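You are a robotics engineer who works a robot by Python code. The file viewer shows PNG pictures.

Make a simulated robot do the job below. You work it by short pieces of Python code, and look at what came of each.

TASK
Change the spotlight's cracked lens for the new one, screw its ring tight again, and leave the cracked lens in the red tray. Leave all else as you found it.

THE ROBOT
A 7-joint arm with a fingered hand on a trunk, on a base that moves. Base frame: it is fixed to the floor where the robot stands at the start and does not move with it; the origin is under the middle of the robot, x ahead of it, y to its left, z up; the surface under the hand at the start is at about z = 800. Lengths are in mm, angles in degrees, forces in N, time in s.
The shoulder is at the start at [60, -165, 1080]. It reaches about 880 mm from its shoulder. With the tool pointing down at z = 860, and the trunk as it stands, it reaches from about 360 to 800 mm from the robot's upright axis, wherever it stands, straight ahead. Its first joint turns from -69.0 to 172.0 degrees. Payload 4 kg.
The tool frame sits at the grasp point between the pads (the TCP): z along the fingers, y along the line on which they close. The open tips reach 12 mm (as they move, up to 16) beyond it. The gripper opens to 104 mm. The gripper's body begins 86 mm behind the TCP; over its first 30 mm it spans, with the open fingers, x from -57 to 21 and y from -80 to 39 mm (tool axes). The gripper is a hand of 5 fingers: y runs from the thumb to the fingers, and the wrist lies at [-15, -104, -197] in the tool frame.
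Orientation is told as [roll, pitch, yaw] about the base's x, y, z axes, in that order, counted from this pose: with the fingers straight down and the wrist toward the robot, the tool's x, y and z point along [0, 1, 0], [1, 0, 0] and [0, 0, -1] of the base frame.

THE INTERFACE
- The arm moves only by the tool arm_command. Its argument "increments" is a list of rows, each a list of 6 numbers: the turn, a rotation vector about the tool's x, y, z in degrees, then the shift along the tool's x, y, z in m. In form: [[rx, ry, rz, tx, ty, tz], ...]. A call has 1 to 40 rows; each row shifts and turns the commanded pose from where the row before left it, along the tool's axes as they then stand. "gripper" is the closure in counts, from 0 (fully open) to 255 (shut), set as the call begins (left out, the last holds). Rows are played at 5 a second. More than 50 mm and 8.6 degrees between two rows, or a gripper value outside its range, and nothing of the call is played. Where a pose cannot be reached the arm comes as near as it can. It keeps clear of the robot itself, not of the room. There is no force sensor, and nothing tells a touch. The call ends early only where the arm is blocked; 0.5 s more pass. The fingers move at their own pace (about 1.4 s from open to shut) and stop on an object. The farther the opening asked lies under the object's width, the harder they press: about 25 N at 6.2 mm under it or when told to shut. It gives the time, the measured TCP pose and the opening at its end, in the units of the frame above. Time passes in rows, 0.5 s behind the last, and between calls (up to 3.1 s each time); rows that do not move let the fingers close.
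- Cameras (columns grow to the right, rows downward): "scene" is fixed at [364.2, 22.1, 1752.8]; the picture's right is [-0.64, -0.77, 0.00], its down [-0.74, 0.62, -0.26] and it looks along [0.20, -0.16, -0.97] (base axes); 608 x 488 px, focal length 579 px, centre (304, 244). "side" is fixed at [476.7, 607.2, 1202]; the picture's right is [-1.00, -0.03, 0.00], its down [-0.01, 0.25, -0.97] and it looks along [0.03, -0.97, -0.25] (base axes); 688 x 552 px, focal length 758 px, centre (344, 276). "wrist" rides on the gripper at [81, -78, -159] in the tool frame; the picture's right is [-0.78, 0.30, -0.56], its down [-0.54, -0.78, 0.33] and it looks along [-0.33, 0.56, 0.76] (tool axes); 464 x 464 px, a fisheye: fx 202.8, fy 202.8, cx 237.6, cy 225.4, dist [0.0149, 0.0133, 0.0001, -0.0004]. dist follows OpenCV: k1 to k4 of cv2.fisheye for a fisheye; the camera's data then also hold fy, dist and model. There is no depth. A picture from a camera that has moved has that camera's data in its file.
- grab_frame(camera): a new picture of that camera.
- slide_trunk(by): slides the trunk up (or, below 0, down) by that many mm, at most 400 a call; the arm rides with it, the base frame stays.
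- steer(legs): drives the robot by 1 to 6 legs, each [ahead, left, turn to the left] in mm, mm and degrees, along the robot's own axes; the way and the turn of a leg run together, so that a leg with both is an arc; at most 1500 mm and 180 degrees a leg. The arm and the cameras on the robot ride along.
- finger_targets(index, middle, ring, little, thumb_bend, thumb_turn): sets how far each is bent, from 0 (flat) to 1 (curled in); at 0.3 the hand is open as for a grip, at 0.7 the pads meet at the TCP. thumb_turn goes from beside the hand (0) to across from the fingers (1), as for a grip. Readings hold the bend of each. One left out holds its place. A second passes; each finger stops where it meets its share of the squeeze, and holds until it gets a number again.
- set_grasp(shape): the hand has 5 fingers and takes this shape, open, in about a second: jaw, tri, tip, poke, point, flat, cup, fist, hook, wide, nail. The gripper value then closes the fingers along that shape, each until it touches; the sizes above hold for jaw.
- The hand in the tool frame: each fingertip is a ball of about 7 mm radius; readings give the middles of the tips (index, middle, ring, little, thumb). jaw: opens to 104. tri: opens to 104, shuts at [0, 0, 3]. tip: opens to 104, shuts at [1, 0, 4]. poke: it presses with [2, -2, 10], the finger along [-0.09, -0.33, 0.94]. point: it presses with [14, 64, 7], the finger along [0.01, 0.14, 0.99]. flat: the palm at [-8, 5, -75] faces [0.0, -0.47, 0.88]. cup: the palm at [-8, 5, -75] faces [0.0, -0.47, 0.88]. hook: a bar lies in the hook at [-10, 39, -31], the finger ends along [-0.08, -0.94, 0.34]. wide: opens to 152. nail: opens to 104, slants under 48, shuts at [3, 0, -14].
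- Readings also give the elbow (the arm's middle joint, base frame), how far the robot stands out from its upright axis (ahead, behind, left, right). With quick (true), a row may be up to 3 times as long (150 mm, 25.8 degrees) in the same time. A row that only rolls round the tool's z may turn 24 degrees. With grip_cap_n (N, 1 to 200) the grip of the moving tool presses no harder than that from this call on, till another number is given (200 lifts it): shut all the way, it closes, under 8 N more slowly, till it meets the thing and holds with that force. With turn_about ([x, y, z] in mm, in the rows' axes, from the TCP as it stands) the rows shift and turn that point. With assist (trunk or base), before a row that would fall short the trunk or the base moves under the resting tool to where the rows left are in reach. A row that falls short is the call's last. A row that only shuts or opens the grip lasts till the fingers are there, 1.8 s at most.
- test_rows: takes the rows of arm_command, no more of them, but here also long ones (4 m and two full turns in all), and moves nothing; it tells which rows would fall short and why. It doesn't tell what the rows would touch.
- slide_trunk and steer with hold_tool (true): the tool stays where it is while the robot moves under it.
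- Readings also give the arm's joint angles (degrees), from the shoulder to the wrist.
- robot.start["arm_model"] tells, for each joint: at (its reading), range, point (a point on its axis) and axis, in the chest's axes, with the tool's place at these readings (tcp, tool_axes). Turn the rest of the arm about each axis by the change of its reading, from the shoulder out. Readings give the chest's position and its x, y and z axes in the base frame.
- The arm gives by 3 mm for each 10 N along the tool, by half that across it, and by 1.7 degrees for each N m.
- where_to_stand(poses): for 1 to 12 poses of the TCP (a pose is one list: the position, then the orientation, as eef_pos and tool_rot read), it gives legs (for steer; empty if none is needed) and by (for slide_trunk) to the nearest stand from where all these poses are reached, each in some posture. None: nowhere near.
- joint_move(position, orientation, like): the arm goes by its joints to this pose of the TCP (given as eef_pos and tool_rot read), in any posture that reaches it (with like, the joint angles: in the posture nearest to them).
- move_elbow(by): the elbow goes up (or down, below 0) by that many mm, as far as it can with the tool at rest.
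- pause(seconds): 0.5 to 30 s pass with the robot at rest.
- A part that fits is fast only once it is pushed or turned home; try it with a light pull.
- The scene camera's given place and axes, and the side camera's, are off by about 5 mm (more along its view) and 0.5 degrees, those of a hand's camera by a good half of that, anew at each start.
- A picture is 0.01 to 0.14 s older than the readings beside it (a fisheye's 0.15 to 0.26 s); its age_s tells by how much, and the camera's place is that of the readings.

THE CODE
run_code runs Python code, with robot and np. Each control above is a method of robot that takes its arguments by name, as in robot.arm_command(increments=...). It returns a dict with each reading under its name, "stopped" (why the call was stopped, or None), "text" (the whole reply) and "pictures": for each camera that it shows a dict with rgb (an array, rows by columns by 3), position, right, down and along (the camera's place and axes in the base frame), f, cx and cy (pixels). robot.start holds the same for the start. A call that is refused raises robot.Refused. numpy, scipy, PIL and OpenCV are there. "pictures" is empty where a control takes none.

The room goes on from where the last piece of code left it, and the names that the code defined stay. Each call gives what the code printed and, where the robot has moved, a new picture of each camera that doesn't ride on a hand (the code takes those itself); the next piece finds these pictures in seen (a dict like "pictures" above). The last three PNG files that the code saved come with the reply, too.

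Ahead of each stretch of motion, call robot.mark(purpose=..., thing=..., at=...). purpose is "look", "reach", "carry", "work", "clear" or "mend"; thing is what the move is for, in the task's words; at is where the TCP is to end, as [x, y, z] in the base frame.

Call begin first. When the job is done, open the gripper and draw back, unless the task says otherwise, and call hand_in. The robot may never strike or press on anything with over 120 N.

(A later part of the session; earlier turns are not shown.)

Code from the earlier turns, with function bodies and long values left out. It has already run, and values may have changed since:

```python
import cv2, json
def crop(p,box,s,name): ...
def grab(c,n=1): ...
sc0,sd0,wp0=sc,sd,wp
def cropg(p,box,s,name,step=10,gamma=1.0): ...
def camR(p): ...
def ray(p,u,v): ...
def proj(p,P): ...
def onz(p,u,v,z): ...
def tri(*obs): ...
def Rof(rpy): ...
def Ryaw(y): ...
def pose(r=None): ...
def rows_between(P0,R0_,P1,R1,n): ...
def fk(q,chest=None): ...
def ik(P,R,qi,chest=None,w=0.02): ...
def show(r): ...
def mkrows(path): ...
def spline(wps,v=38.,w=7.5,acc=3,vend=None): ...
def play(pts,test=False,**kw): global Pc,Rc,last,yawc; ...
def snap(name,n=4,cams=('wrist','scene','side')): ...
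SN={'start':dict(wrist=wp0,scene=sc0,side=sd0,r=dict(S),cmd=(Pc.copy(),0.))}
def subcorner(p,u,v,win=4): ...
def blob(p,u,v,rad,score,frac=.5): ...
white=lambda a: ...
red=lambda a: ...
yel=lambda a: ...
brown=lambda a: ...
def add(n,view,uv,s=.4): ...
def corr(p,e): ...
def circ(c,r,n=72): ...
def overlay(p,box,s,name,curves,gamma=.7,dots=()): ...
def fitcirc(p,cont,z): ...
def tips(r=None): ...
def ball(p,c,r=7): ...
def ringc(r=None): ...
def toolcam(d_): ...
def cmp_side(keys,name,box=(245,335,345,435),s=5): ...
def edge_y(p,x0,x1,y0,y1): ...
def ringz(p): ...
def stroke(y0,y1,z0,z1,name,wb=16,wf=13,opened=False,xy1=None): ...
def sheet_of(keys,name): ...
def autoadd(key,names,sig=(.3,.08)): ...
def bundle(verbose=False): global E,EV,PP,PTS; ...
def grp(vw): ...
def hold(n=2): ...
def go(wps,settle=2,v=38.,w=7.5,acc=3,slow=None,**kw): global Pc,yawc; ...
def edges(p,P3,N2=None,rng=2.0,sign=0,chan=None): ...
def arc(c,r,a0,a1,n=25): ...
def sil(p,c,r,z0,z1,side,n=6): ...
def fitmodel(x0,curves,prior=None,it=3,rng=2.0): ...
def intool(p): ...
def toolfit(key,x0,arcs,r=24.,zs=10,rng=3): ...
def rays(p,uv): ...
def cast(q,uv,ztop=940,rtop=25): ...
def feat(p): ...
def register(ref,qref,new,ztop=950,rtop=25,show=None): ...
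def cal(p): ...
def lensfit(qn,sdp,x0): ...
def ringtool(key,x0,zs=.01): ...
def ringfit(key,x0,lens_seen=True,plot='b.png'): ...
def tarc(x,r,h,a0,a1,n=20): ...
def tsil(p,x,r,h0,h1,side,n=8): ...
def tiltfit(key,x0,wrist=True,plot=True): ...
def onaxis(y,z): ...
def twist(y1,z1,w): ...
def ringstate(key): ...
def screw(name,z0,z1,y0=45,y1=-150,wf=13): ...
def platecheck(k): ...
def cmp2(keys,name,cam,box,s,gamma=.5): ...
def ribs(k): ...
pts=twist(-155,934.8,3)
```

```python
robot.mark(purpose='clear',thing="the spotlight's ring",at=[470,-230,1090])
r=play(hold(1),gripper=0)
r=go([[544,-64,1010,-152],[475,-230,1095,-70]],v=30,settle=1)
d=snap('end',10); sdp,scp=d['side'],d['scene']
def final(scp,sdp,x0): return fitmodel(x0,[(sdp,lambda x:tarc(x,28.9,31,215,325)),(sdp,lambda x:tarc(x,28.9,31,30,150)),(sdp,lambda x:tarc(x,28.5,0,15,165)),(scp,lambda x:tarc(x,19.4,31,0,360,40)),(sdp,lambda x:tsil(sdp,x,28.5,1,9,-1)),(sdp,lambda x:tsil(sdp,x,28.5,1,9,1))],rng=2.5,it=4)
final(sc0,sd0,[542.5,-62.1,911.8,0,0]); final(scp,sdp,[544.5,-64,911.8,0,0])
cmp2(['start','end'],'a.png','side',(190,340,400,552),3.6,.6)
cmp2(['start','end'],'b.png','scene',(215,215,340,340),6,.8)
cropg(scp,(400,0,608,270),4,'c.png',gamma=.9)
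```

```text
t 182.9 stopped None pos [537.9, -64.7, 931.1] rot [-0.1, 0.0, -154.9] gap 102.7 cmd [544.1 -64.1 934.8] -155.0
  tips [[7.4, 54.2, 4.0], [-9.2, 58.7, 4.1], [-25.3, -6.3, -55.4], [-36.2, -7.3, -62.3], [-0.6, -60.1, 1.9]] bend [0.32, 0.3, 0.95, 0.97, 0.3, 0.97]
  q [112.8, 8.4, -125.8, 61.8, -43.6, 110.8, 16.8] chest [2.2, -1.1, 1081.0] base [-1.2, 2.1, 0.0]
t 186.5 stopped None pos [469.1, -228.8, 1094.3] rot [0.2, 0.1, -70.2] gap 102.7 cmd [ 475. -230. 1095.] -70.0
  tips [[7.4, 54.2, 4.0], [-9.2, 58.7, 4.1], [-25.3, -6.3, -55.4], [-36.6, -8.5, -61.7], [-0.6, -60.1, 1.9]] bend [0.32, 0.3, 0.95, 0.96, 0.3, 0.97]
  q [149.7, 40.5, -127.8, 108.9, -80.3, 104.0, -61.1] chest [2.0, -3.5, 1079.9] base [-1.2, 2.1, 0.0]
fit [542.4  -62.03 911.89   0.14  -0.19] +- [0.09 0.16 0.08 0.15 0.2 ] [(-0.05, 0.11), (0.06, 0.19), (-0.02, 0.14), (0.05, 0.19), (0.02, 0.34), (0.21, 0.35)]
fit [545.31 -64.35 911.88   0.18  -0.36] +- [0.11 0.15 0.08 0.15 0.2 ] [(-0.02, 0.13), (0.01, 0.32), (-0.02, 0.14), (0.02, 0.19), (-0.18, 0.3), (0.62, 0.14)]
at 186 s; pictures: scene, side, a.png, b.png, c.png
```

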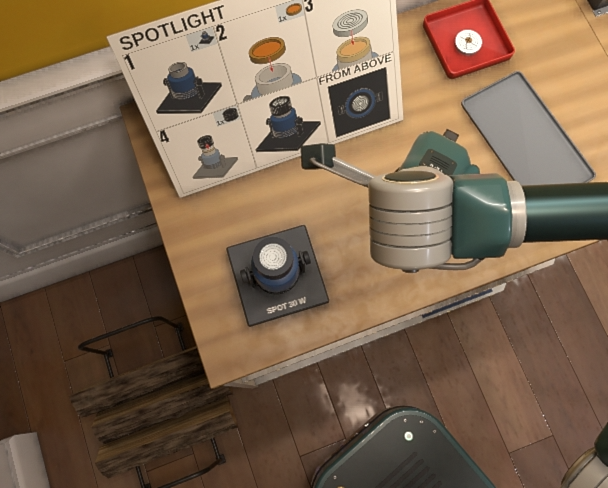

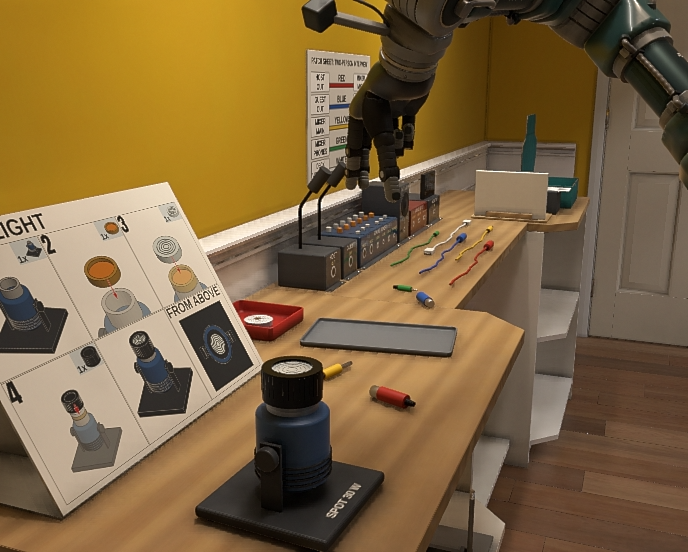

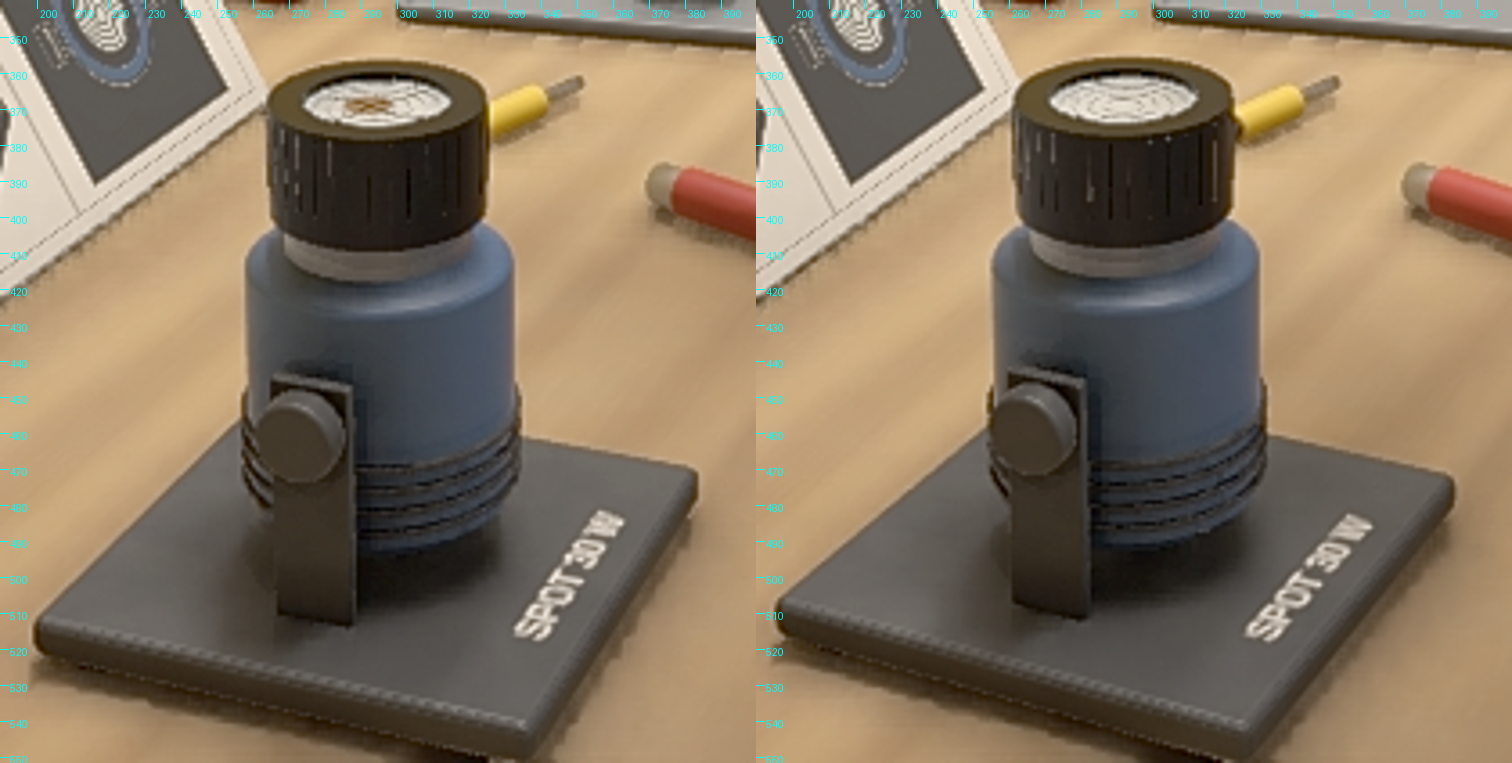

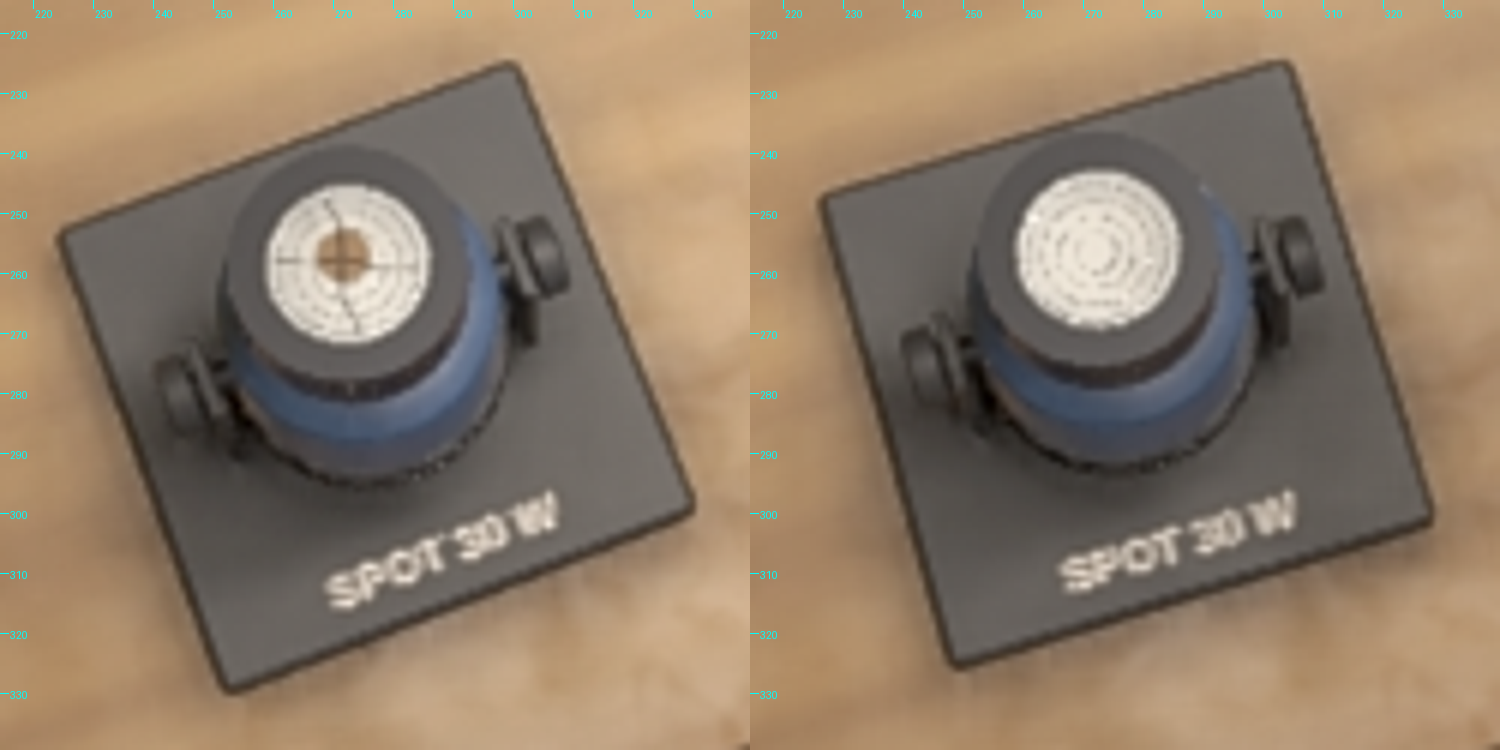

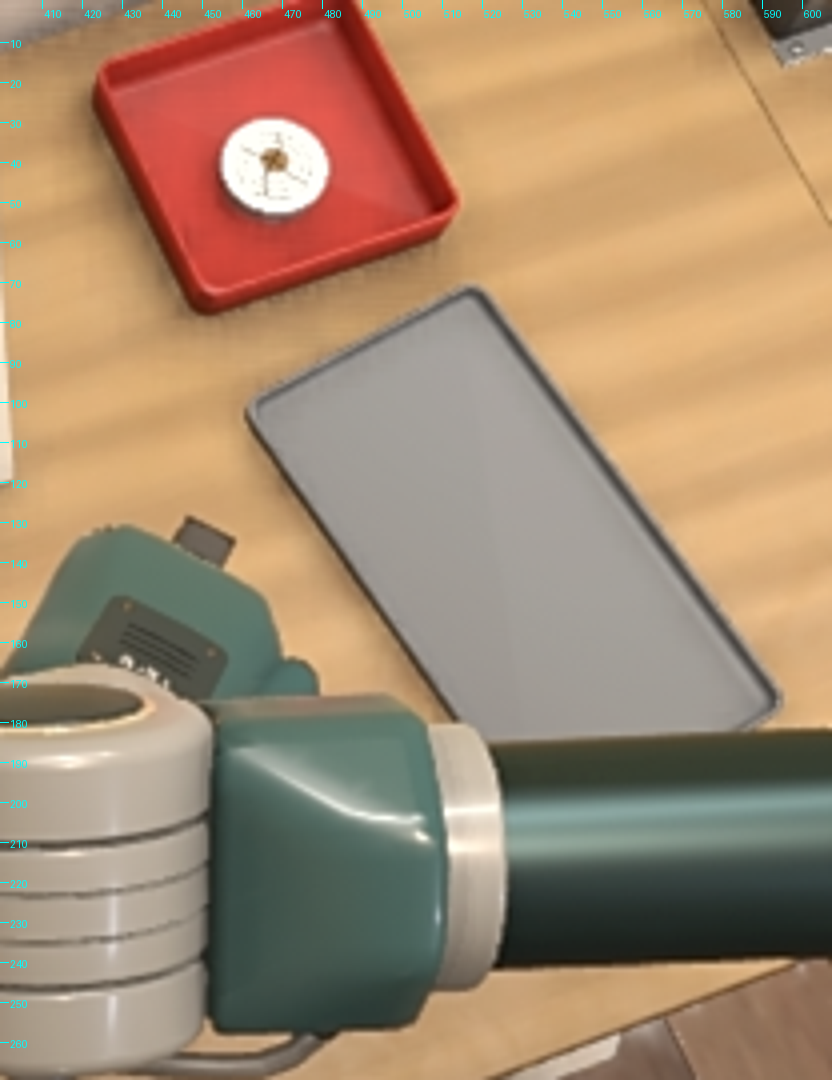

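Request:
hand_in()

```text
Handed in.
```

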